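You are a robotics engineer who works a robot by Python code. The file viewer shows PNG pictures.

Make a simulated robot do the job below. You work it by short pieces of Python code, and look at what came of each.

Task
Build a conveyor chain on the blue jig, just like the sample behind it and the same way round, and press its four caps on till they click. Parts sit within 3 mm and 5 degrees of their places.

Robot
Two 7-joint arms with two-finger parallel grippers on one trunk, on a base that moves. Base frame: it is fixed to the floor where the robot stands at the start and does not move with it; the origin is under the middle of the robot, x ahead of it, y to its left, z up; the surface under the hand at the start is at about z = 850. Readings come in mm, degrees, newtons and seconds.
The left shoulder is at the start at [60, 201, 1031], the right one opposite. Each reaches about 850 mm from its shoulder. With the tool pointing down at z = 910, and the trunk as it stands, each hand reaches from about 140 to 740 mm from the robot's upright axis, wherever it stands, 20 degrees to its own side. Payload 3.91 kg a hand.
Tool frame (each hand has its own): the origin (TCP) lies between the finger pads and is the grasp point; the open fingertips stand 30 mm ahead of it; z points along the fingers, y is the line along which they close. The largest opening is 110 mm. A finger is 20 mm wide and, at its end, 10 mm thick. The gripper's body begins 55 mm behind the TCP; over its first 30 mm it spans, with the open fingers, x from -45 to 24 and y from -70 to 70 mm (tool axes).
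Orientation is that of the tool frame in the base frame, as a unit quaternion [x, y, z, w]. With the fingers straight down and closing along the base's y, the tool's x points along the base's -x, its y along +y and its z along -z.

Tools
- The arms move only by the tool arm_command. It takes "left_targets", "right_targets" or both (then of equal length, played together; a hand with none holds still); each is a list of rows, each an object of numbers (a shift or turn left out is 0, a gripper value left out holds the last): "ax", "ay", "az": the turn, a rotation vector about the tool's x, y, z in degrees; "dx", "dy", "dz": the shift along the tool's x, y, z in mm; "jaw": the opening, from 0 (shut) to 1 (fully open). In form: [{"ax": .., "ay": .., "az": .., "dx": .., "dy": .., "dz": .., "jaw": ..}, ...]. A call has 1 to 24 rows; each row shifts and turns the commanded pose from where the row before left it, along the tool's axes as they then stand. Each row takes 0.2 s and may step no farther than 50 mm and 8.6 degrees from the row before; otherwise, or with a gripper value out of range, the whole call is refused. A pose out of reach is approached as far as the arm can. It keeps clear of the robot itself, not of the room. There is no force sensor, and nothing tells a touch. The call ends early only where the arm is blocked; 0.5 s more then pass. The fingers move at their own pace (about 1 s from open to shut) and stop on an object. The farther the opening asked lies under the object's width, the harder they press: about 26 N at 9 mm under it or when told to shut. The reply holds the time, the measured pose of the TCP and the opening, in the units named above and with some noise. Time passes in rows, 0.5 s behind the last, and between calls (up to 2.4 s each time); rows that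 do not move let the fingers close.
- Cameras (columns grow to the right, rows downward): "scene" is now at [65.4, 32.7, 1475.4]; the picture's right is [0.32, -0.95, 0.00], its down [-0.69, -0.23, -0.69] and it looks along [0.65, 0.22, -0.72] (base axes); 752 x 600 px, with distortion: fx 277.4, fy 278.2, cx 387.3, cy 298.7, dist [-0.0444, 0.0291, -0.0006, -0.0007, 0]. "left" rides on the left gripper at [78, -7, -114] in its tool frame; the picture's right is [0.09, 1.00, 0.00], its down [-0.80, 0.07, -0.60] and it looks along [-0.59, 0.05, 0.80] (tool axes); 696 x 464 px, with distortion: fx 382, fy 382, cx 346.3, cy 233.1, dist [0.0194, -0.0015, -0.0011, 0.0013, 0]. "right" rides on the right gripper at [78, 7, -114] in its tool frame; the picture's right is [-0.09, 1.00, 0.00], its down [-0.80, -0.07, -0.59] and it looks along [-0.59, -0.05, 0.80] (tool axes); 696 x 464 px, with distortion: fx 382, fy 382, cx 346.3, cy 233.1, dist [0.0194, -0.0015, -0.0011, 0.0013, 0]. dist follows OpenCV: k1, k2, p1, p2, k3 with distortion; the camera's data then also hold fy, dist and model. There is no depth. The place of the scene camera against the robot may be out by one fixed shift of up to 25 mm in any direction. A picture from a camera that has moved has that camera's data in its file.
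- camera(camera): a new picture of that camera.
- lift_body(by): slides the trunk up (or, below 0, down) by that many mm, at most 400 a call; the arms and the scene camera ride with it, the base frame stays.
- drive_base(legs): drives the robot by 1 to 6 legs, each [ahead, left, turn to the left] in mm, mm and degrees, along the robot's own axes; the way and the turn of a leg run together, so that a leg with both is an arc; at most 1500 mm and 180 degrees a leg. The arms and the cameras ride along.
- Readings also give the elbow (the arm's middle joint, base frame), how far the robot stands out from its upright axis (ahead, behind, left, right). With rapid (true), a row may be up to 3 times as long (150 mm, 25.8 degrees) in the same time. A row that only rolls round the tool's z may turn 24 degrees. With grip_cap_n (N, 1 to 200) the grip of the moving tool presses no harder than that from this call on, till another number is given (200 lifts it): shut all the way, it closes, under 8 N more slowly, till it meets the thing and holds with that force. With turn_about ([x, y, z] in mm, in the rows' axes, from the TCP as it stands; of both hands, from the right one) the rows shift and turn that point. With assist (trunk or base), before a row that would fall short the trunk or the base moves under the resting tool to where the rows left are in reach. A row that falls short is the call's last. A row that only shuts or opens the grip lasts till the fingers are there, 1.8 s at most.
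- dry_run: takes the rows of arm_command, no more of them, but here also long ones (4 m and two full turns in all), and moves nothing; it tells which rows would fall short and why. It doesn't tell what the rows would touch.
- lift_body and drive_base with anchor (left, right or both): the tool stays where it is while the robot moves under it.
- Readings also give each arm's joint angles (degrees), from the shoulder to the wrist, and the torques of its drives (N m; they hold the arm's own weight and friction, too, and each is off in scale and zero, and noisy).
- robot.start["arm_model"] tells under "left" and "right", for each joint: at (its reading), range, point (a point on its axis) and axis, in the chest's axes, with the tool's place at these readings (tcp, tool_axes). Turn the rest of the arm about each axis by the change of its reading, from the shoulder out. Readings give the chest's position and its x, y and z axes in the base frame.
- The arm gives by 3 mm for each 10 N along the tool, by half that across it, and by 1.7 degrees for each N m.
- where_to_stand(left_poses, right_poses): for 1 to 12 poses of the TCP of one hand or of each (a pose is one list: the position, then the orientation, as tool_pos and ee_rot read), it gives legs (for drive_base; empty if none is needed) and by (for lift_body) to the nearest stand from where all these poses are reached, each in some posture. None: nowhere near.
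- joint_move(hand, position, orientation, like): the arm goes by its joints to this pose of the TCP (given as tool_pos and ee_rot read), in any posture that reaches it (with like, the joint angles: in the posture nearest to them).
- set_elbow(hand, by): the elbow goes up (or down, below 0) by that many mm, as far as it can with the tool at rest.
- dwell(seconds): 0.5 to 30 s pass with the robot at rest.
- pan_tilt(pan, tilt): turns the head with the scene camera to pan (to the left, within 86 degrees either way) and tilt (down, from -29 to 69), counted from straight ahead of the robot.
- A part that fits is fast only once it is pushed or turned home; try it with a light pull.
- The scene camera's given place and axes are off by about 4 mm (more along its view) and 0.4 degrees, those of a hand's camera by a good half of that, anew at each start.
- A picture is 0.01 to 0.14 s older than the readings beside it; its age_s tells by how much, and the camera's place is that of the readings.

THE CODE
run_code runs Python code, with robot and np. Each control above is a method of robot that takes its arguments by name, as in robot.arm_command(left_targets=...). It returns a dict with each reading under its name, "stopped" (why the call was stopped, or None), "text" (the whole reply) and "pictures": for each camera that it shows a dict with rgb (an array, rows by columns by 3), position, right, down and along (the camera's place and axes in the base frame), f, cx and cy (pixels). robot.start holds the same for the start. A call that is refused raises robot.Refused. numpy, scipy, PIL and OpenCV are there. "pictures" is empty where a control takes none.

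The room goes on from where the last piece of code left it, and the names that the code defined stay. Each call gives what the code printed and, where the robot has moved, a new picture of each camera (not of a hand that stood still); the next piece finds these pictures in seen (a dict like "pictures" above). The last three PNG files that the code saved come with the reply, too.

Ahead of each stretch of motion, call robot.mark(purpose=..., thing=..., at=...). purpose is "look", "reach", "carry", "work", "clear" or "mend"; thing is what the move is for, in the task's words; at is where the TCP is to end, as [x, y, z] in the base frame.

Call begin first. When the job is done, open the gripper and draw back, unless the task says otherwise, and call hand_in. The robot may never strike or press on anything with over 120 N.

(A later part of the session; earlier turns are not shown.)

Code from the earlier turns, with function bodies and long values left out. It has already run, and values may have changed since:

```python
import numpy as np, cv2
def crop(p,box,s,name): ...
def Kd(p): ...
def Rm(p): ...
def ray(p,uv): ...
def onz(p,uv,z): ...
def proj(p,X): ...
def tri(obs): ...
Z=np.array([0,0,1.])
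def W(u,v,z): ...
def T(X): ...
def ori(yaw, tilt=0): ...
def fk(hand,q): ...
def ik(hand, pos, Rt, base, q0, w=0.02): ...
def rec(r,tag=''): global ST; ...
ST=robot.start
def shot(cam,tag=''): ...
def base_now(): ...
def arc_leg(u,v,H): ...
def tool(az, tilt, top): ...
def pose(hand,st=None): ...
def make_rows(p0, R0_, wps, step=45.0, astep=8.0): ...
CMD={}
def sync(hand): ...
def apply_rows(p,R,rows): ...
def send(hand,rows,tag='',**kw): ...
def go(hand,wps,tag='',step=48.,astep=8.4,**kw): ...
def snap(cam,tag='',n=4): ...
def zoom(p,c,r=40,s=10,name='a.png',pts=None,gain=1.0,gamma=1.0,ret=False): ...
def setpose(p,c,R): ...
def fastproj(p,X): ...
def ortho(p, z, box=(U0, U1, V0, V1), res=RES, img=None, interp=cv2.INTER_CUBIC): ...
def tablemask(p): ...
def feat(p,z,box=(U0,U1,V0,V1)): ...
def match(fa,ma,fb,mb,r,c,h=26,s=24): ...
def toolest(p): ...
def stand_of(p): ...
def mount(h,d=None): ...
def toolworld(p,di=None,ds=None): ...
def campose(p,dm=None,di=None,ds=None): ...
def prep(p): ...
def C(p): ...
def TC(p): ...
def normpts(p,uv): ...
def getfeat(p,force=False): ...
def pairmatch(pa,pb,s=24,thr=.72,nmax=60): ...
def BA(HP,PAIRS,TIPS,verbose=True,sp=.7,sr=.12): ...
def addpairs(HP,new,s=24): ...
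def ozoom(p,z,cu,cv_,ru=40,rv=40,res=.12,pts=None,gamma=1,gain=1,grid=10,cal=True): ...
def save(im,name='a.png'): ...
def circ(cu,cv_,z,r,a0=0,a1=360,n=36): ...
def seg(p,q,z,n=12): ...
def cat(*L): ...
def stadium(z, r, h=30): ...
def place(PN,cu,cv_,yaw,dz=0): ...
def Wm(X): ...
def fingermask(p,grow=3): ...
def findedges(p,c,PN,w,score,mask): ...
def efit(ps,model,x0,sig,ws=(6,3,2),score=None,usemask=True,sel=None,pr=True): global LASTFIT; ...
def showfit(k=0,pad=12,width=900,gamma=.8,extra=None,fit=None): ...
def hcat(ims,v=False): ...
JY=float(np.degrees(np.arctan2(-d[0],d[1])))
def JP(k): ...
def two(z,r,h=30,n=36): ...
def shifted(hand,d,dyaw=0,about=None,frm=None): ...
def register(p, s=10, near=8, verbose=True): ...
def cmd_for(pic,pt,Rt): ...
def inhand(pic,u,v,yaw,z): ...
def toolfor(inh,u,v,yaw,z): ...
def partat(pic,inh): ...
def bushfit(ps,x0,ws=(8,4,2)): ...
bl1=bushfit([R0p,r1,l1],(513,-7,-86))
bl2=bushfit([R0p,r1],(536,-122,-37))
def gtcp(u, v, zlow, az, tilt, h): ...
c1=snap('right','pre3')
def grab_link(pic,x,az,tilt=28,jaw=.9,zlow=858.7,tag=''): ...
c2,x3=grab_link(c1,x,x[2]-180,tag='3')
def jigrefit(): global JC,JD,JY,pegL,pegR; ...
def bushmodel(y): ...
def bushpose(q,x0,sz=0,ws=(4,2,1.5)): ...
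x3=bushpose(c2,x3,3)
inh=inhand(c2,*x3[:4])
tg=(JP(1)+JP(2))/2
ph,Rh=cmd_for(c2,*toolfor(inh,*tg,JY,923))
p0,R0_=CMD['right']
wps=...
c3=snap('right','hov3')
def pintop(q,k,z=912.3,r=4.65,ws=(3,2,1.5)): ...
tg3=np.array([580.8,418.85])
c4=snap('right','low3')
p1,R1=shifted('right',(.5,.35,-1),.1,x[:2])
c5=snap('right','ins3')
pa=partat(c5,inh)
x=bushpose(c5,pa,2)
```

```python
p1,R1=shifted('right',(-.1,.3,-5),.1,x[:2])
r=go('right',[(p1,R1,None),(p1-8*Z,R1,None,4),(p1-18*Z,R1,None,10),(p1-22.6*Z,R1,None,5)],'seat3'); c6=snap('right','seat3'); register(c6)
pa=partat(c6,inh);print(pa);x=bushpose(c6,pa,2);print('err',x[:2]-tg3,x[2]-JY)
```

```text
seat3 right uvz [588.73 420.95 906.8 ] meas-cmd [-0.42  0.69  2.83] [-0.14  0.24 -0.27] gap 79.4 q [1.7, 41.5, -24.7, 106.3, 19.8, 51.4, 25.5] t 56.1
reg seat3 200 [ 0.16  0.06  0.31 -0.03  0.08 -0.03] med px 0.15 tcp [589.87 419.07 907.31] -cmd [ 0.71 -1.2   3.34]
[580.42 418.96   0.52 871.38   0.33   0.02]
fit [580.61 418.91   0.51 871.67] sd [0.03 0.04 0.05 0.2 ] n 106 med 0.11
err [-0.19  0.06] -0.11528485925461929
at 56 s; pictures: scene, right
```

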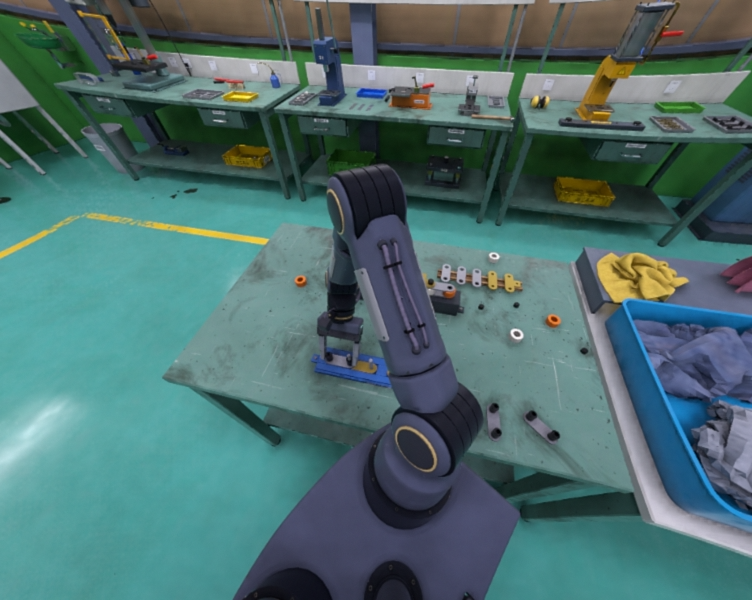

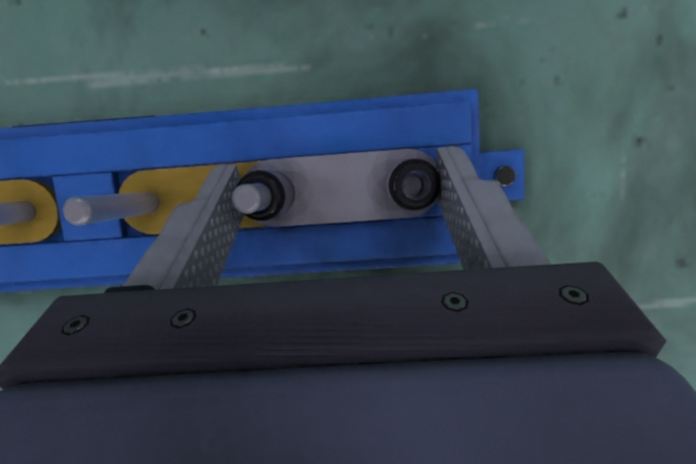

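```python
def release(jaw,up=55,extra=(),tag='rel'):
    p0,R0_=CMD['right']
    return [(p0,R0_,jaw),(p0+W(0,0,up*.4),R0_,jaw,25),(p0+W(0,0,up),R0_,jaw)]
az=bl2[2]-180; Rg=tool(az,28,1); g=gtcp(*bl2[:2],858.7,az,28,9)
rel=release(.9,60)
wps=[(W(600,250,990),tool(-190,28,1),.9),(W(580,20,985),tool(-210,28,1),.9),(g+W(6,-3,48),Rg,.9,40)]
print(robot.dry_run(right_targets=make_rows(*CMD['right'],rel+wps+[(g,Rg,None)],step=300,astep=30))['text'])
robot.mark(purpose='clear',thing='first bush link',at=list(map(float,rel[-1][0])))
r=go('right',rel,'rel3'); c7=snap('right','rel3'); register(c7); x=bushpose(c7,x,2)
robot.mark(purpose='reach',thing='second bush link',at=list(map(float,g)))
r=go('right',wps,'pre2'); d1=snap('right','pre2'); register(d1)
x=bushfit([d1],bl2[:3])
```

```text
every row is in reach
rel3 right uvz [590.02 419.   963.8 ] meas-cmd [ 0.87 -1.26 -0.17] [-0.07 -0.09 -0.15] gap 98.4 q [-3.2, 33.3, -27.1, 106.8, 16.2, 58.5, 30.6] t 57.6
reg rel3 365 [-0.72  0.62  0.13  0.01  0.05 -0.02] med px 0.08 tcp [589.85 418.22 964.37] -cmd [ 0.7  -2.04  0.4 ]
fit [580.79 418.97   0.89 871.86] sd [0.03 0.04 0.07 0.25] n 137 med 0.09
pre2 right uvz [ 544.06 -125.32  939.3 ] meas-cmd [ 1.87 -0.98  1.42] [ 0.17 -0.22  0.07] gap 98.4 q [82.8, 34.9, -51.1, 101.4, 27.1, 66.8, -45.9] t 61.2
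reg pre2 126 [-0.58  0.34  0.01 -0.06 -0.02 -0.02] med px 0.22 tcp [ 544.18 -126.99  939.23] -cmd [ 1.98 -2.64  1.35]
fit [ 528.42 -115.53  -37.38  853.08   15.17] sd [0.07 0.1  0.1  0.98 0.09] n 70 med 0.08
at 61 s; pictures: scene, right
```

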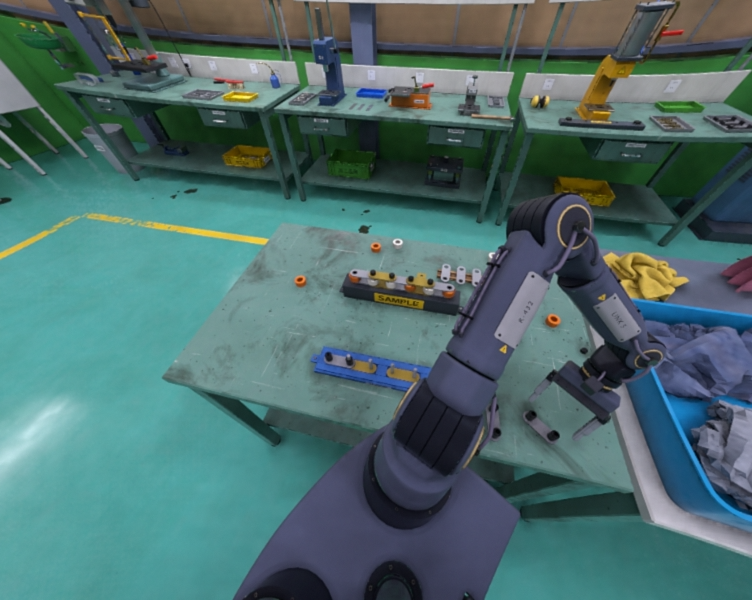

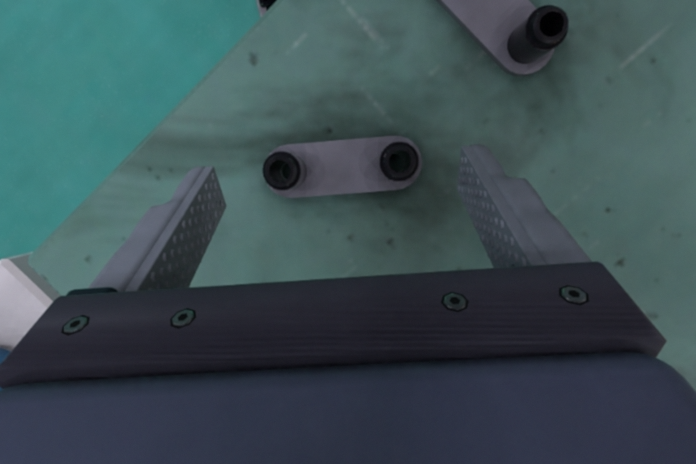

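```python
d2,x3=grab_link(d1,x,x[2]-180,tag='2')
assert x3 is not None and abs(ST['right_finger_gap']-79.4)<1.2
x3=bushpose(d2,x3,3)
inh=inhand(d2,*x3[:4]); tg=np.array([582.05,298.95])
ph,Rh=cmd_for(d2,*toolfor(inh,*tg,JY,923))
p0,R0_=CMD['right']
wps=[(p0+W(0,0,45),R0_,None),(W(575,20,985),tool(-205,28,1),None),(ph+W(0,-60,28),Rh,None),(ph+W(0,0,10),Rh,None,32),(ph,Rh,None)]
print(robot.dry_run(right_targets=make_rows(*CMD['right'],wps+[(ph-53*Z,Rh,None)],step=300))['text'])
robot.mark(purpose='carry',thing='second bush link onto the middle pins',at=list(map(float,ph-52*Z)))
r=go('right',wps,'hov2'); d3=snap('right','hov2'); register(d3)
pa=partat(d3,inh);print(tg,JY,pa)
x=bushpose(d3,pa,0);print('err',x[:2]-tg,x[2]-JY)
p2=pintop(d3,2);p5=pintop(d3,5);print(JP(2),JP(5))
```

```text
down2 right uvz [ 534.95 -118.24  889.1 ] meas-cmd [1.36 0.12 0.57] [ 0.2  -0.28  0.04] gap 98.4 q [85.0, 41.6, -47.8, 102.9, 32.9, 60.6, -49.0] t 62.2
reg down2 94 [-0.74 -0.11  0.16  0.08 -0.04 -0.1 ] med px 0.28 tcp [ 534.37 -120.49  889.22] -cmd [ 0.79 -2.13  0.69]
fit [ 528.32 -115.81  -37.48  855.72   14.98] sd [0.06 0.07 0.09 0.56 0.07] n 70 med 0.1
grip2 right uvz [ 534.66 -118.17  891.1 ] meas-cmd [1.07 0.19 2.57] [ 0.17 -0.38  0.03] gap 79.5 q [84.8, 41.4, -47.9, 103.0, 32.8, 60.5, -48.8] t 63.2
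reg grip2 130 [-0.59  0.18 -0.78 -0.08 -0.03 -0.04] med px 0.32 tcp [ 534.63 -119.4   889.93] -cmd [ 1.05 -1.05  1.4 ]
fit [ 528.92 -115.02  -37.41  854.7    15.08] sd [0.09 0.11 0.09 0.   0.03] n 57 med 0.09
fit [ 528.92 -114.96  -37.44  854.77] sd [0.03 0.04 0.05 0.19] n 109 med 0.12
every row is in reach
hov2 right uvz [587.99 299.57 958.7 ] meas-cmd [-0.25 -0.46  1.94] [-0.15  0.14  0.15] gap 79.5 q [3.0, 24.0, -36.5, 121.2, 11.8, 53.4, 15.9] t 66.7
reg hov2 182 [ 0.59  0.71 -0.33 -0.01 -0.07 -0.01] med px 0.1 tcp [588.63 298.37 958.41] -cmd [ 0.4  -1.65  1.65]
[582.05 298.95] 0.6252485652398315 [581.2  298.28   0.72 923.3    0.33  -0.09]
fit [581.25 298.3    0.74 923.3 ] sd [0.03 0.05 0.07 0.  ] n 88 med 0.17
err [-0.8  -0.65] 0.11433756317518795
fit [581.01 388.85 912.3    4.71] sd [0.08 0.06 0.   0.05] n 34 med 0.19
fit [583.01 209.17 912.3    4.82] sd [0.11 0.1  0.   0.08] n 22 med 0.1
[581.11 388.77] [583.07 208.78]
at 67 s; pictures: scene, right
```

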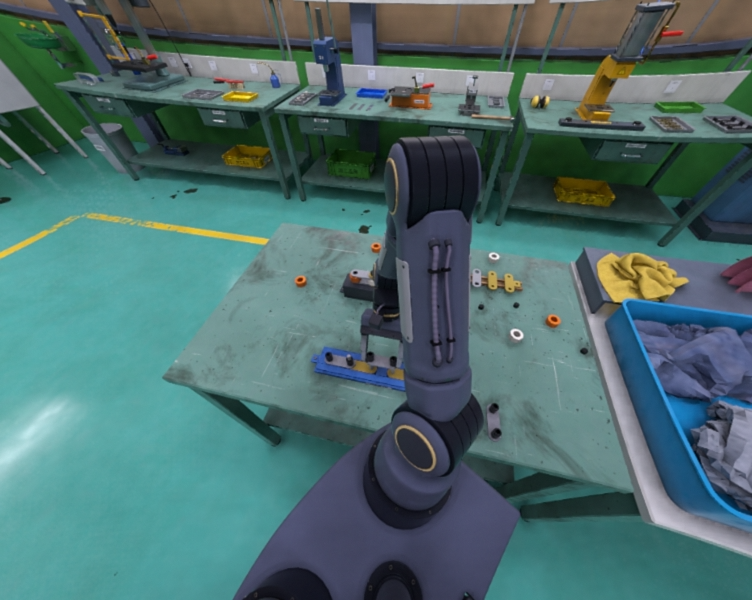

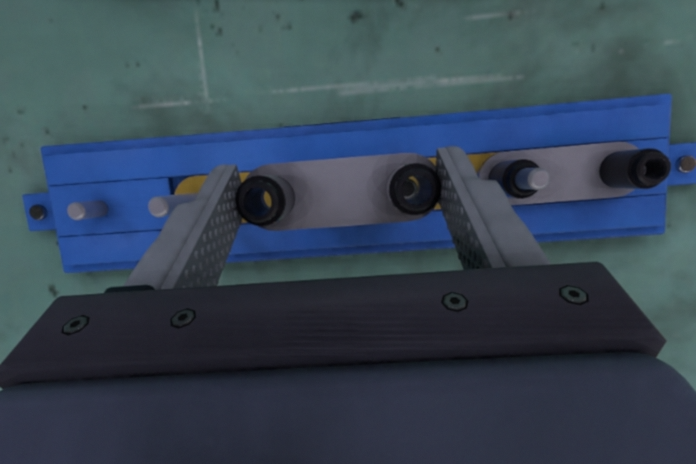

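```python
def seat_link(x,tg,inh,tag,zseat=871.0):
    e=tg-x[:2]
    p1,R1=shifted('right',(e[0]*.85,e[1]*.85,918.5-x[3]),(JY-x[2])*.8,x[:2])
    go('right',[(p1,R1,None),(p1-6.5*Z,R1,None,2.5)],'ins'+tag); q=snap('right','ins'+tag); register(q)
    pa=partat(q,inh);x=bushpose(q,pa,2);print('err',x[:2]-tg,x[2]-JY,'slip',x[:4]-pa[:4])
    if x[3]>914 or np.linalg.norm(x[:2]-tg)>1.3: print('CHECK'); return q,x,False
    e=tg-x[:2]
    p1,R1=shifted('right',(e[0]*.6,e[1]*.6,0),(JY-x[2])*.6,x[:2]); z=lambda h:p1+(h-x[3])*Z
    go('right',[(z(894),R1,None,10),(z(886),R1,None,4),(z(876),R1,None,10),(z(zseat),R1,None,5)],'seat'+tag); q=snap('right','seat'+tag); register(q)
    pa=partat(q,inh);x=bushpose(q,pa,2);print('err',x[:2]-tg,x[2]-JY,'slip',x[:4]-pa[:4])
    return q,x,x[3]<872.8
d4,x,ok=seat_link(x,tg,inh,'2');print(ok)
```

```text
ins2 right uvz [590.24 299.96 947.9 ] meas-cmd [ 1.32 -0.6   2.44] [-0.15  0.14  0.24] gap 79.5 q [4.5, 26.3, -35.6, 121.0, 13.2, 51.7, 14.3] t 68.0
reg ins2 219 [-0.91  1.04 -0.79 -0.01 -0.06  0.01] med px 0.13 tcp [589.69 299.4  946.54] -cmd [ 0.78 -1.16  1.07]
fit [582.25 299.36   0.73 911.92] sd [0.03 0.05 0.07 0.24] n 91 med 0.19
err [0.2  0.41] 0.10268866861268477 slip [ 0.03  0.06 -0.    0.49]
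seat2 right uvz [588.79 300.82 906.7 ] meas-cmd [-0.01  0.5   2.16] [-0.13  0.    0.3 ] gap 79.5 q [9.7, 33.4, -32.3, 120.4, 17.4, 45.7, 9.5] t 69.6
reg seat2 172 [-0.    0.07 -0.05  0.02  0.01 -0.05] med px 0.16 tcp [589.39 299.53 906.88] -cmd [ 0.59 -0.78  2.33]
fit [581.97 299.47   0.73 872.01] sd [0.03 0.05 0.06 0.2 ] n 106 med 0.11
err [-0.08  0.52] 0.10501580463944427 slip [0.07 0.06 0.01 0.24]
True
at 70 s; pictures: scene, right
```

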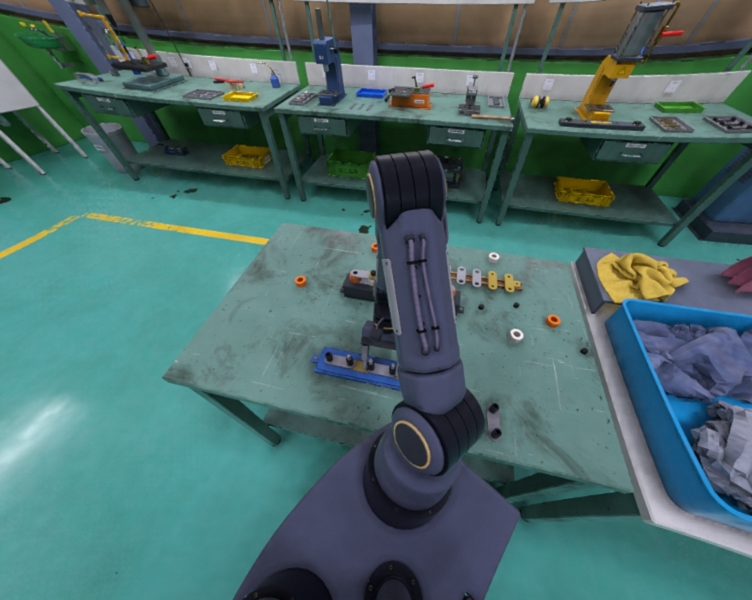

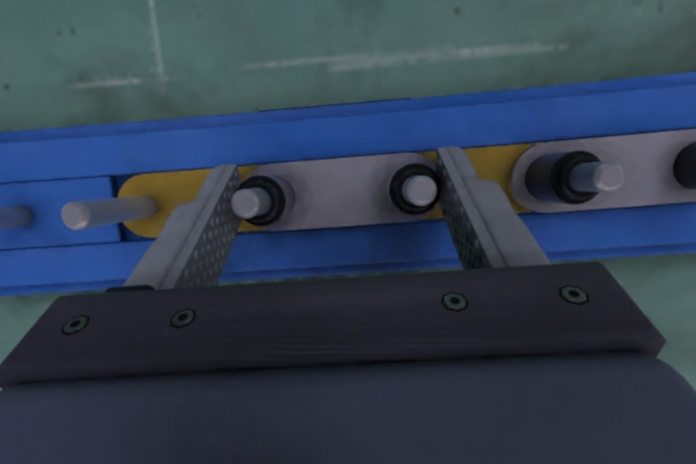

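```python
az=bl1[2]-180; Rg=tool(az,28,1); g=gtcp(*bl1[:2],858.7,az,28,9)
rel=release(.9,60)
wps=[(W(600,150,990),tool(-210,28,1),.9),(W(545,0,980),tool(-252,28,1),.9),(g+W(1,-6,48),Rg,.9,40)]
print(robot.dry_run(right_targets=make_rows(*CMD['right'],rel+wps+[(g,Rg,None)],step=300,astep=30))['text'])
robot.mark(purpose='clear',thing='second bush link',at=list(map(float,rel[-1][0])))
r=go('right',rel,'rel2'); d5=snap('right','rel2'); register(d5); x=bushpose(d5,x,2); p5=pintop(d5,5)
robot.mark(purpose='reach',thing='third bush link',at=list(map(float,g)))
r=go('right',wps,'pre1'); e1=snap('right','pre1'); register(e1)
x=bushfit([e1],bl1[:3])
assert np.linalg.norm(x[:2]-bl1[:2])<2
e2,x3=grab_link(e1,x,x[2]-180,tag='1')
assert x3 is not None and abs(ST['right_finger_gap']-79.4)<1.2
x3=bushpose(e2,x3,3)
inh=inhand(e2,*x3[:4]); tg=np.array([583.35,178.95])
ph,Rh=cmd_for(e2,*toolfor(inh,*tg,JY,923))
p0,R0_=CMD['right']
wps=[(p0+W(0,0,45),R0_,None),(W(570,60,980),tool(-222,28,1),None),(ph+W(0,-15,24),tool(-186,28,1),None),(ph+W(0,0,10),Rh,None,32),(ph,Rh,None)]
print(robot.dry_run(right_targets=make_rows(*CMD['right'],wps+[(ph-53*Z,Rh,None)],step=300))['text'])
robot.mark(purpose='carry',thing='third bush link onto the right pin and peg',at=list(map(float,ph-52*Z)))
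r=go('right',wps,'hov1'); e3=snap('right','hov1'); register(e3)
pa=partat(e3,inh);print(tg,JY,pa)
x=bushpose(e3,pa,0);print('err',x[:2]-tg,x[2]-JY)
p4=pintop(e3,4);p3=pintop(e3,3);print(JP(4),JP(3))
```

```text
every row is in reach
rel2 right uvz [588.03 298.43 964.8 ] meas-cmd [-0.77 -1.88  0.26] [-0.04 -0.1  -0.31] gap 98.7 q [2.4, 22.7, -36.7, 121.1, 11.1, 54.5, 17.3] t 71.1
reg rel2 217 [-0.2   0.74  0.72  0.03  0.01  0.02] med px 0.1 tcp [588.67 298.5  965.72] -cmd [-0.13 -1.81  1.18]
fit [581.87 299.28   0.3  872.1 ] sd [0.03 0.04 0.07 0.25] n 137 med 0.12
fit [582.84 208.63 912.3    4.67] sd [0.34 0.34 0.   0.29] n 6 med 0.11
pre1 right uvz [516.85 -19.63 940.3 ] meas-cmd [-0.99 -1.47  2.42] [ 0.3  -0.28  0.05] gap 98.7 q [79.8, 29.6, -58.8, 123.9, 47.7, 67.7, -25.8] t 73.7
reg pre1 105 [ 0.65  0.25 -0.1  -0.07  0.08 -0.11] med px 0.15 tcp [518.25 -21.   940.21] -cmd [ 0.42 -2.84  2.33]
fit [516.07  -3.05 -85.43 852.11  15.23] sd [0.11 0.05 0.11 0.97 0.09] n 70 med 0.07
down1 right uvz [516.44 -10.49 889.9 ] meas-cmd [ 0.07 -1.3   2.34] [-0.04 -0.07 -0.03] gap 98.7 q [82.8, 38.3, -52.4, 124.8, 57.5, 62.8, -32.0] t 74.7
reg down1 75 [-0.26  0.87 -0.1  -0.04 -0.03 -0.02] med px 0.14 tcp [516.2  -11.42 889.91] -cmd [-0.17 -2.24  2.35]
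fit [515.9   -3.08 -85.45 855.13  15.  ] sd [0.09 0.04 0.09 0.6  0.07] n 68 med 0.12
grip1 right uvz [516.74  -9.64 889.8 ] meas-cmd [ 0.37 -0.45  2.24] [-0.04 -0.07 -0.03] gap 79.7 q [82.6, 38.3, -52.3, 125.0, 57.7, 62.7, -32.0] t 75.5
reg grip1 83 [-1.3   0.59  0.06 -0.01  0.02 -0.01] med px 0.13 tcp [516.41 -10.26 889.62] -cmd [ 0.04 -1.07  2.07]
fit [515.83  -3.12 -85.43 854.7   15.04] sd [0.15 0.03 0.09 0.   0.03] n 55 med 0.06
fit [515.78  -3.13 -85.44 854.7 ] sd [0.04 0.03 0.05 0.19] n 107 med 0.07
every row is in reach
hov1 right uvz [590.93 179.88 956.6 ] meas-cmd [ 0.47 -0.28  0.74] [ 0.13 -0.26 -0.02] gap 79.7 q [11.5, 18.2, -50.4, 127.3, 5.8, 51.1, -2.7] t 78.7
reg hov1 144 [-0.74  0.3  -0.47  0.   -0.08 -0.  ] med px 0.1 tcp [590.66 179.3  956.15] -cmd [ 0.19 -0.85  0.3 ]
[583.35 178.95] 0.6252485652398315 [583.65 179.22   0.77 921.2   -0.25   0.11]
fit [583.52 179.2    0.72 921.2 ] sd [0.03 0.04 0.06 0.  ] n 87 med 0.09
err [0.17 0.25] 0.09781486330314526
fit [582.   269.19 912.3    4.77] sd [0.07 0.06 0.   0.04] n 35 med 0.17
fit [581.38 329.48 912.3    4.83] sd [0.07 0.07 0.   0.05] n 31 med 0.27
[582.42 268.78] [581.76 328.78]
at 79 s; pictures: scene, right
```

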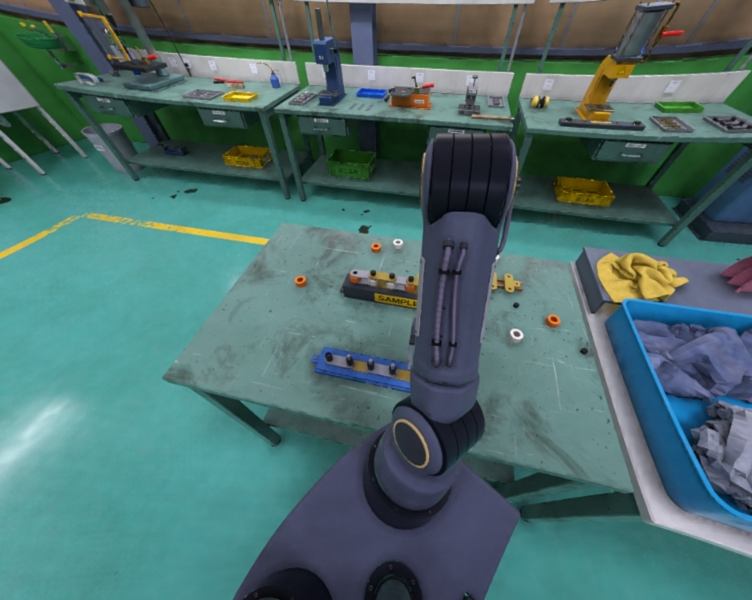

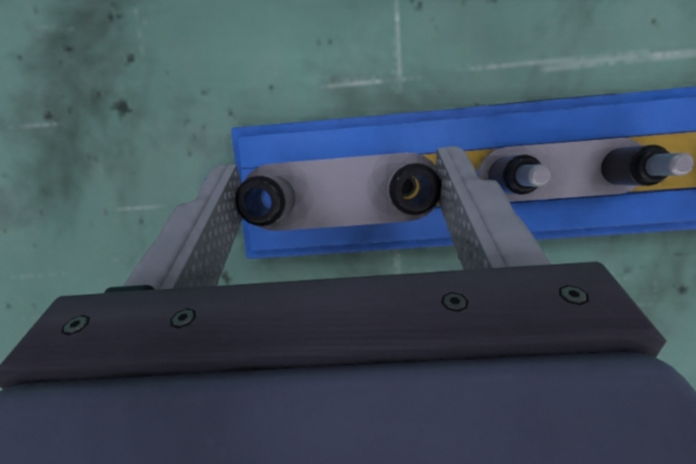

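```python
e4,x,ok=seat_link(x,tg,inh,'1');print(ok)
def rollmodel(y): return cat(circ(y[0],y[1],y[2],19.0),circ(y[0],y[1],y[2],10.35))
w3=efit([c1,c2],rollmodel,[*T(onz(C(c1),(110,149),871))[:2],871],[4,4,3],ws=(8,4,2))
s6=snap('scene','r')
print('or3',T(onz(s6,(553.5,318.5),871)),'w3',T(onz(s6,(516.5,333),871)),'w2',T(onz(s6,(494.5,256),871)),'or2',T(onz(s6,(300,279.5),871)),'or1',T(onz(s6,(376,245.5),871)),'w1',T(onz(s6,(398,241.5),871)))
save(hcat([zoom(s6,(530,310),(70,65),6,ret=True),zoom(s6,(350,265),(65,65),6,ret=True)]))
```

```text
ins1 right uvz [591.22 179.81 948.5 ] meas-cmd [ 0.9  -0.12  1.85] [ 0.16 -0.25  0.17] gap 79.7 q [13.0, 19.7, -49.5, 127.4, 7.1, 49.8, -4.2] t 79.7
reg ins1 157 [-1.05  0.88  0.06  0.    0.03 -0.04] med px 0.09 tcp [590.56 178.69 949.25] -cmd [ 0.24 -1.24  2.6 ]
fit [583.4  178.63   0.7  914.56] sd [0.03 0.05 0.06 0.23] n 91 med 0.16
err [ 0.05 -0.32] 0.07871901788743241 slip [-0.12 -0.01 -0.06  0.25]
CHECK
False
fit [784.89 -69.66 870.48] sd [0.09 0.13 0.2 ] n 135 med 0.12
or3 [ 877.78 -188.7   871.  ] w3 [795.38 -70.98 871.  ] w2 [1134.57  -10.19  871.  ] or2 [849.92 653.02 871.  ] or1 [1088.33  441.98  871.  ] w1 [1132.38  363.48  871.  ]
at 80 s; pictures: scene, right, a.png
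```

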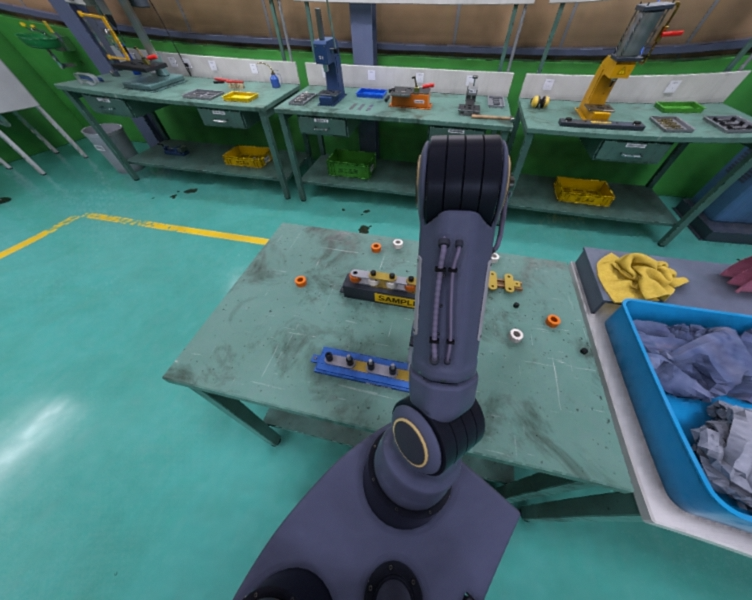

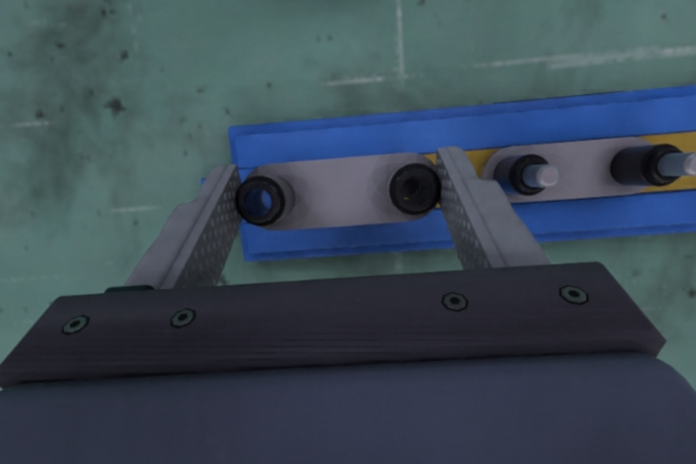

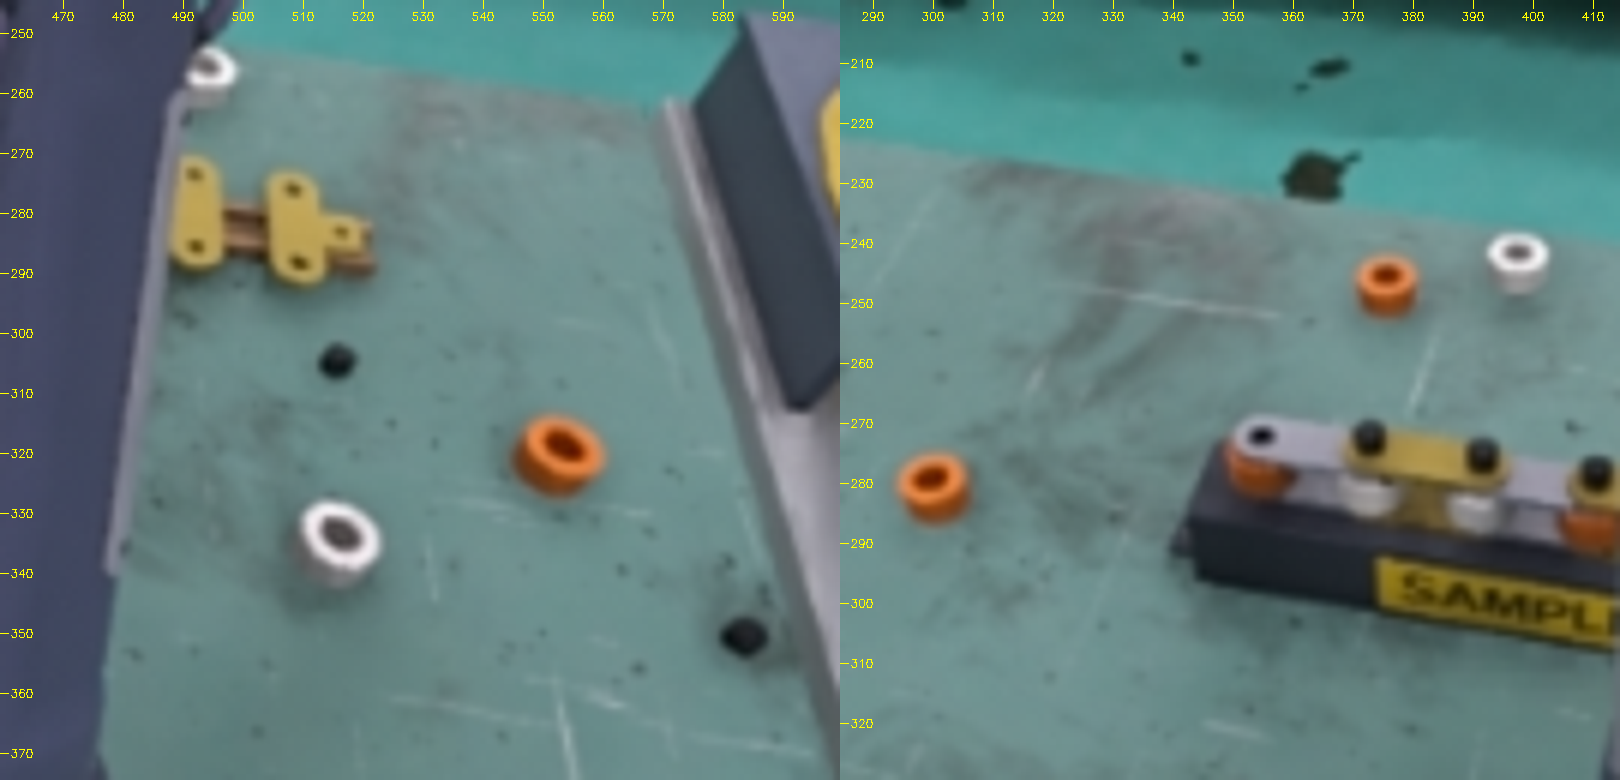

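```python
e=tg-x[:2]
p1,R1=shifted('right',(e[0]*.6,e[1]*.6,0)); z=lambda h:p1+(h-x[3])*Z
go('right',[(z(908),R1,None,3.5),(z(894),R1,None,7)],'ins1b'); q=snap('right','ins1b'); register(q)
pa=partat(q,inh);x=bushpose(q,pa,2);print('err',x[:2]-tg,x[2]-JY,'slip',x[:4]-pa[:4])
assert x[3]<897
e=tg-x[:2];p1,R1=shifted('right',(e[0]*.6,e[1]*.6,0))
go('right',[(z(886),R1,None,4.5),(z(876),R1,None,10),(z(871.2),R1,None,5)],'seat1'); e5=snap('right','seat1'); register(e5)
pa=partat(e5,inh);x=bushpose(e5,pa,2);print('err',x[:2]-tg,x[2]-JY,'slip',x[:4]-pa[:4])
```

```text
ins1b right uvz [590.17 180.57 927.3 ] meas-cmd [-0.12  0.45  1.21] [ 0.13 -0.26  0.06] gap 79.7 q [17.0, 24.2, -46.6, 127.4, 10.8, 46.1, -7.8] t 81.0
reg ins1b 167 [ 0.11 -0.02  0.41  0.   -0.07  0.01] med px 0.11 tcp [590.32 179.   928.21] -cmd [ 0.03 -1.12  2.12]
fit [583.24 178.92   0.74 893.35] sd [0.03 0.05 0.06 0.23] n 98 med 0.18
err [-0.11 -0.03] 0.11608466519113692 slip [-0.12  0.02 -0.04  0.1 ]
seat1 right uvz [590.75 180.44 906.7 ] meas-cmd [0.4  0.29 2.76] [-0.02  0.09  0.09] gap 79.7 q [21.0, 28.8, -43.4, 126.7, 14.3, 42.8, -10.9] t 82.1
reg seat1 127 [-0.9   0.25  0.21 -0.01 -0.14 -0.01] med px 0.12 tcp [590.56 179.31 906.7 ] -cmd [ 0.2  -0.83  2.75]
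fit [583.41 179.18   0.7  871.83] sd [0.03 0.04 0.06 0.2 ] n 107 med 0.12
err [0.06 0.23] 0.07599379204751178 slip [-0.08  0.03 -0.06  0.07]
at 82 s; pictures: scene, right
```

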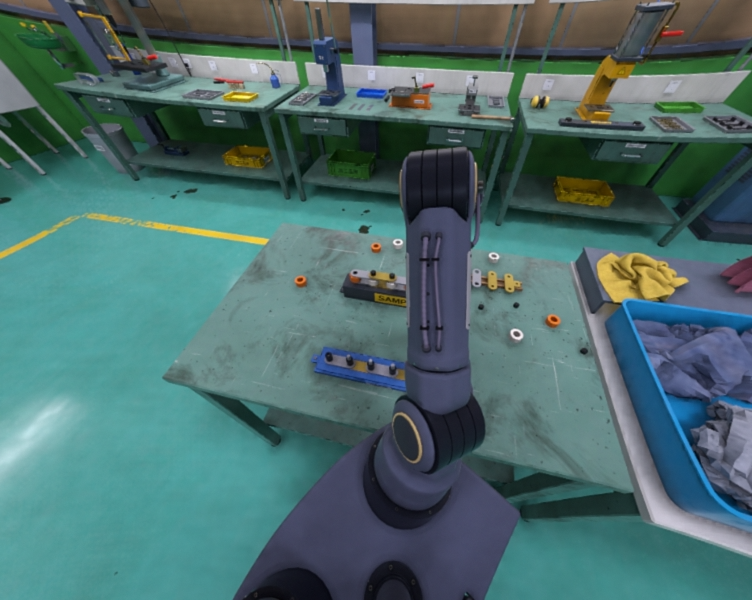

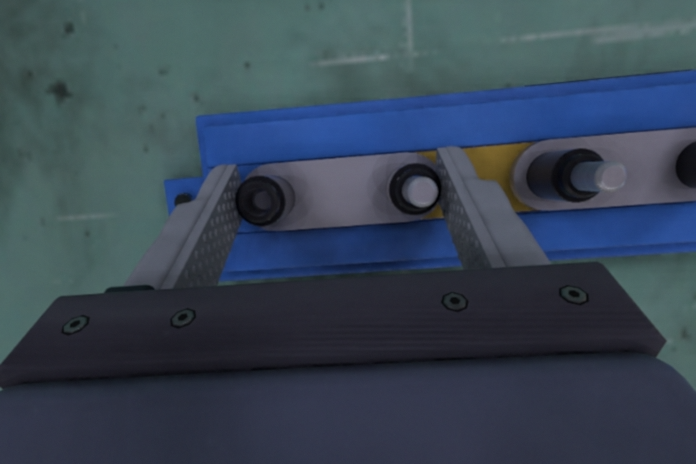

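```python
def rollfit(q,x0,sxy=3,sz=0,ws=(4,2,1.5)):
    return efit(q,rollmodel,x0[:3],[sxy,sxy,sz],ws=ws)
def blob(q,kind,near,z=871,rad=70):
    c=C(q); box=(near[0]-rad,near[0]+rad,near[1]-rad,near[1]+rad); o=ortho(c,z,box,.5).astype(float); fm=ortho(c,z,box,.5,img=1-fingermask(q),interp=cv2.INTER_NEAREST)>0
    r,g,b=o[...,0],o[...,1],o[...,2]
    if kind=='W': m=(o.min(2)>150)&(r>=g*.97)
    elif kind=='O': m=(r>1.35*g)&(r>120)
    else: m=(o.max(2)<55)
    m=(m&fm).astype(np.float32)
    yy,xx=np.mgrid[-50:51,-50:51]*.5; rr=np.hypot(xx,yy)
    k=(((rr<19)&(rr>10.5))*1.-((rr>19.5)&(rr<23))*.6-(rr<10)*.3) if kind in 'WO' else ((rr<9)*1.-((rr>11)&(rr<15))*.5)
    s=cv2.filter2D(m,-1,k.astype(np.float32),borderType=cv2.BORDER_CONSTANT); i,j=np.unravel_index(s.argmax(),s.shape)
    print('blob',kind,box[1]-i*.5,box[3]-j*.5,'score',round(float(s.max()/k[k>0].sum()),2))
    return np.array([box[1]-i*.5,box[3]-j*.5,z])
RH={28:7,35:10,43:14}
def roller_pre(pos,az,tilt,via,kind,tag,name,up=45,back=0):
    Rg=tool(az,tilt,1); g=gtcp(*pos[:2],853.2,az,tilt,RH[tilt]); a=np.radians(az)
    wps=via+[(g+W(-back*np.cos(a),-back*np.sin(a),up),Rg,.53,38)]
    t=robot.dry_run(right_targets=make_rows(*CMD['right'],wps+[(g,Rg,None)],step=300,astep=30))['text']; print(t)
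    assert t.startswith('every row')
    robot.mark(purpose='reach',thing=name,at=list(map(float,g)))
    go('right',wps,'pre'+tag); q=snap('right','pre'+tag); register(q)
    x=rollfit(q,blob(q,kind,pos),3,1.0,ws=(5,3,1.5))
    return q,x
def roller_grab(q,x,az,tilt,tag):
    Rg=tool(az,tilt,1); g=gtcp(*x[:2],853.2+(x[2]-870.6),az,tilt,RH[tilt]); p1,R1=cmd_for(q,g,Rg)
    go('right',[(p1+22*Z,R1,.53,30),(p1,R1,.53,11)],'down'+tag); q=snap('right','down'+tag); register(q)
    x2=rollfit(q,x,3,1.,ws=(6,3,1.5))
    assert np.linalg.norm(x2[:2]-x[:2])<1.5,'moved'
    go('right',[(p1,R1,.22)],'grip'+tag); q=snap('right','grip'+tag); register(q)
    x3=rollfit(q,x2,3,.5,ws=(6,3,1.5))
    assert abs(ST['right_finger_gap']-37.5)<1.5,'gap'
    return q,x3,inhand(q,x3[0],x3[1],az,x3[2])
rel=release(.9,60)
robot.mark(purpose='clear',thing='third bush link',at=list(map(float,rel[-1][0])))
r=go('right',rel,'rel1'); e6=snap('right','rel1'); register(e6); x=bushpose(e6,x,2)
LK=[np.array([580.79,418.97,.89]),np.array([581.87,299.28,.3]),x[:3]]
def BP(k):
    l=LK[(k-1)//2]; a=np.radians(l[2]); return l[:2]+(30 if k%2 else -30)*np.array([-np.sin(a),np.cos(a)])
q,x=roller_pre(w3,-155,28,[(W(700,40,970),tool(-165,28,1),.53)],'W','w3','white roller for bush 5')
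save(showfit(width=700,pad=20))
```

```text
rel1 right uvz [591.37 179.57 966.8 ] meas-cmd [ 1.01 -0.57  2.86] [-0.01 -0.05  0.08] gap 98.4 q [9.6, 15.7, -51.3, 126.9, 3.4, 53.5, -0.2] t 83.8
reg rel1 183 [-0.87  0.77  0.67  0.04 -0.07 -0.01] med px 0.08 tcp [591.96 178.84 967.57] -cmd [ 1.6  -1.3   3.63]
fit [583.52 179.25   0.77 871.75] sd [0.03 0.04 0.07 0.24] n 138 med 0.1
every row is in reach
prew3 right uvz [791.69 -68.88 929.2 ] meas-cmd [ 0.46 -2.18 -0.18] [0.33 0.07 0.25] gap 58.4 q [57.9, 42.9, -43.1, 74.5, 6.3, 68.2, -53.7] t 86.0
reg prew3 55 [-0.6   0.16  0.19 -0.01  0.08 -0.06] med px 0.16 tcp [791.05 -69.41 929.87] -cmd [-0.18 -2.71  0.49]
blob W 784.8863720347041 -69.65675605959676 score 0.92
fit [784.89 -69.71 869.85] sd [0.05 0.05 0.39] n 72 med 0.19
at 86 s; pictures: scene, right, a.png
```

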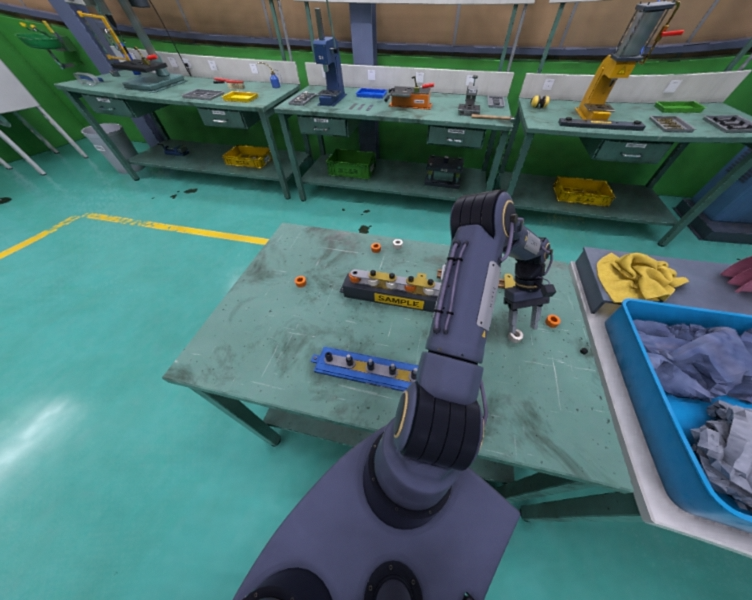

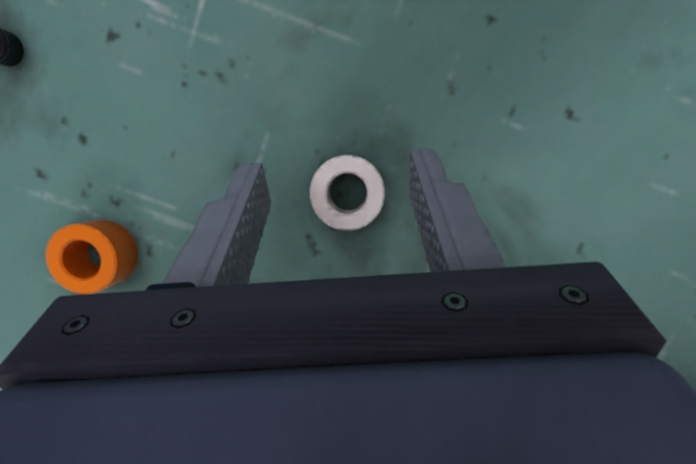

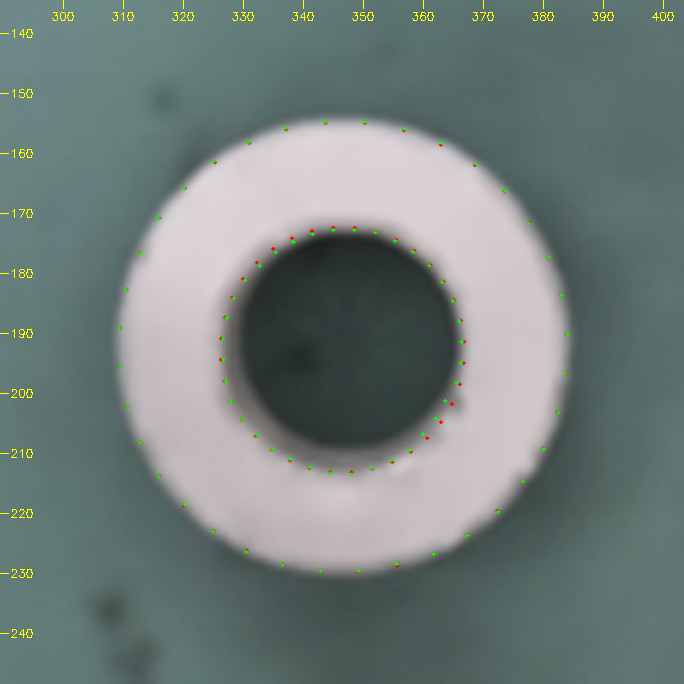

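```python
or3=rollfit(q,blob(q,'O',(870,-188)),3,1.,ws=(5,3,1.5))
def roller_carry(q,inh,k,az,via,tag,name):
    tg=BP(k); ph,Rh=cmd_for(q,*toolfor(inh,*tg,az,923.5)); p0,R0_=CMD['right']
    wps=[(p0+W(0,0,38),R0_,None)]+via(ph,Rh)+[(ph+32*Z,Rh,None,40),(ph+12*Z,Rh,None,20),(ph,Rh,None,12)]
    t=robot.dry_run(right_targets=make_rows(*CMD['right'],wps+[(ph-32*Z,Rh,None)],step=300,astep=30))['text']; print(t)
    assert t.startswith('every row')
    robot.mark(purpose='carry',thing=name,at=list(map(float,ph-31*Z)))
    go('right',wps,'hov'+tag); q=snap('right','hov'+tag); register(q)
    pa=partat(q,inh); x=rollfit(q,pa[[0,1,3]],3,0); print('err',x[:2]-tg,'slip',x[:2]-pa[:2],'tilt',pa[4:])
    return q,x
x[2]=870.4
f2,x3,inh=roller_grab(q,x,-155,28,'w3')
f3,x=roller_carry(f2,inh,5,-155,lambda ph,Rh:[(W(740,0,975),Rh,None),(ph+W(30,-40,50),Rh,None)],'w3','white roller onto bush 5')
save(showfit(width=900,pad=20,gamma=.6,extra=[proj(C(f3),Wm(circ(*BP(5),899,7.7)[0])),proj(C(f3),Wm(circ(*BP(5),912.3,4.7)[0]))]))
```

```text
blob O 867.0 -188.5 score 0.93
fit [ 868.   -189.29  869.85] sd [0.2  0.27 0.42] n 65 med 0.09
downw3 right uvz [790.91 -62.63 884.5 ] meas-cmd [-0.51  1.41  0.8 ] [0.18 0.02 0.37] gap 58.4 q [59.2, 48.0, -41.3, 74.1, 7.8, 63.9, -52.0] t 87.7
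reg downw3 51 [0.03 0.02 0.05 0.1  0.04 0.01] med px 0.15 tcp [791.38 -64.91 885.01] -cmd [-0.04 -0.87  1.32]
fit [784.82 -69.69 870.21] sd [0.04 0.04 0.24] n 71 med 0.15
gripw3 right uvz [791.05 -62.46 884.8 ] meas-cmd [-0.37  1.58  1.1 ] [0.03 0.09 0.39] gap 36.8 q [59.1, 48.0, -41.3, 74.0, 7.7, 64.0, -52.0] t 88.5
reg gripw3 71 [ 0.08  0.12  0.12  0.09  0.07 -0.03] med px 0.13 tcp [791.59 -64.66 885.38] -cmd [ 0.17 -0.62  1.68]
fit [784.23 -68.17 870.2 ] sd [0.04 0.05 0.25] n 61 med 0.19
every row is in reach
hovw3 right uvz [588.39 213.47 939.2 ] meas-cmd [-1.92  0.09  2.21] [0.11 0.12 0.26] gap 36.8 q [5.0, 25.2, -43.4, 126.3, -1.4, 48.5, -6.2] t 91.5
reg hovw3 223 [-0.02  0.17 -0.11 -0.07 -0.13 -0.02] med px 0.1 tcp [589.28 212.55 939.7 ] -cmd [-1.03 -0.83  2.71]
fit [581.95 209.01 924.51] sd [0.04 0.05 0.  ] n 59 med 0.2
err [-1.17 -0.24] slip [-0.01 -0.01] tilt [0.13 0.13]
at 92 s; pictures: scene, right, a.png
```

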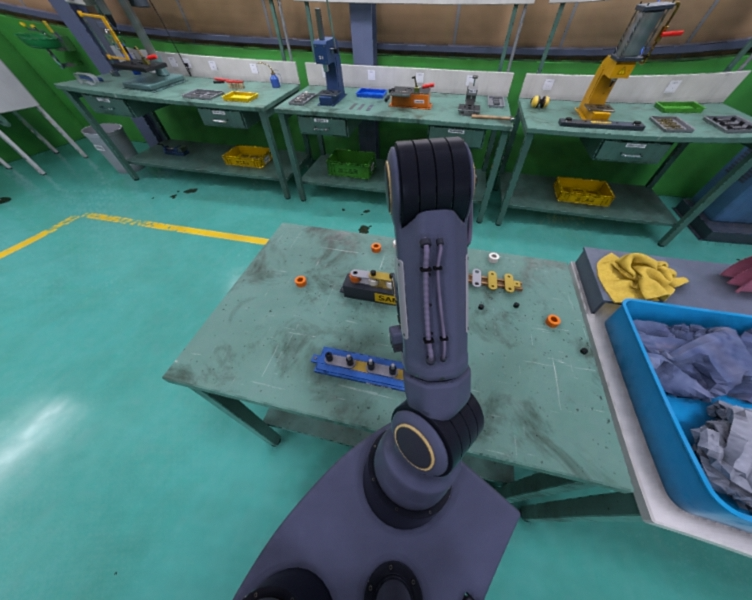

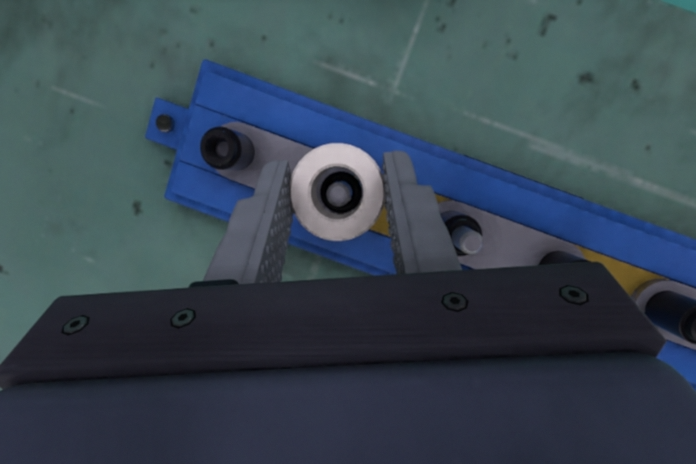

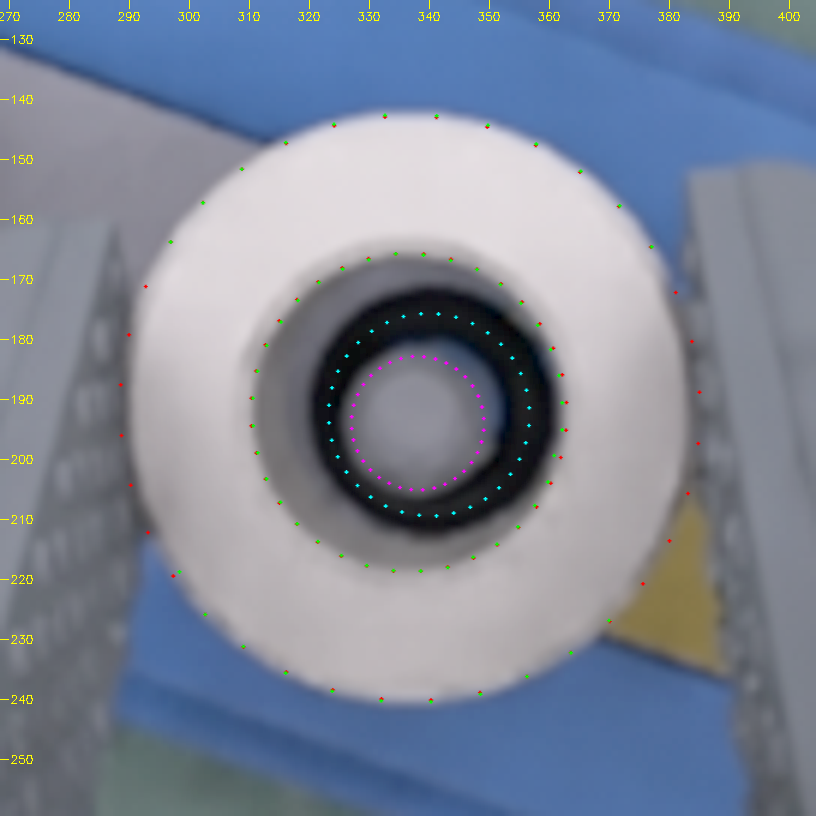

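```python
def roller_seat(x,k,inh,tag):
    tg=BP(k); e=tg-x[:2]
    p1,R1=shifted('right',(e[0]*.85,e[1]*.85,0)); z=lambda h:p1+(h-x[2])*Z
    go('right',[(z(919.5),R1,None),(z(909),R1,None,3.6)],'ins'+tag); q=snap('right','ins'+tag); register(q)
    pa=partat(q,inh); x=rollfit(q,pa[[0,1,3]],3,2); print('err',x[:2]-tg,'slip',x-pa[[0,1,3]])
    if x[2]>912.5 or np.linalg.norm(x[:2]-tg)>1.3: print('CHECK'); return q,x,False
    e=tg-x[:2]; p1,R1=shifted('right',(e[0]*.6,e[1]*.6,0)); z=lambda h:p1+(h-pa[3])*Z
    go('right',[(z(896),R1,None,7),(z(891.6),R1,None,5)],'seat'+tag); q=snap('right','seat'+tag); register(q)
    pa=partat(q,inh); x=rollfit(q,pa[[0,1,3]],3,2); print('err',x[:2]-tg,'slip',x-pa[[0,1,3]])
    return q,x,x[2]<893.5
f4,x,ok=roller_seat(x,5,inh,'w3');print(ok)
```

```text
insw3 right uvz [591.68 213.92 923.  ] meas-cmd [0.38 0.34 1.52] [0.05 0.22 0.14] gap 36.8 q [7.7, 28.5, -41.6, 125.8, 0.5, 45.7, -8.0] t 92.6
reg insw3 177 [-0.72 -0.18  0.14  0.03 -0.11  0.04] med px 0.1 tcp [590.84 212.51 923.59] -cmd [-0.47 -1.07  2.11]
fit [583.53 208.92 908.07] sd [0.05 0.05 0.33] n 61 med 0.28
err [ 0.41 -0.33] slip [ 0.03 -0.06 -0.34]
seatw3 right uvz [590.3  214.15 907.1 ] meas-cmd [-0.76  0.37  2.43] [0.11 0.12 0.26] gap 36.8 q [10.2, 31.7, -39.8, 125.5, 2.2, 42.8, -9.5] t 94.0
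reg seatw3 132 [-1.06 -0.4   0.39  0.11 -0.09 -0.04] med px 0.11 tcp [590.44 212.57 907.45] -cmd [-0.61 -1.21  2.78]
fit [583.04 209.1  892.04] sd [0.05 0.06 0.34] n 57 med 0.31
err [-0.08 -0.16] slip [-0.09  0.02 -0.22]
True
at 94 s; pictures: scene, right
```

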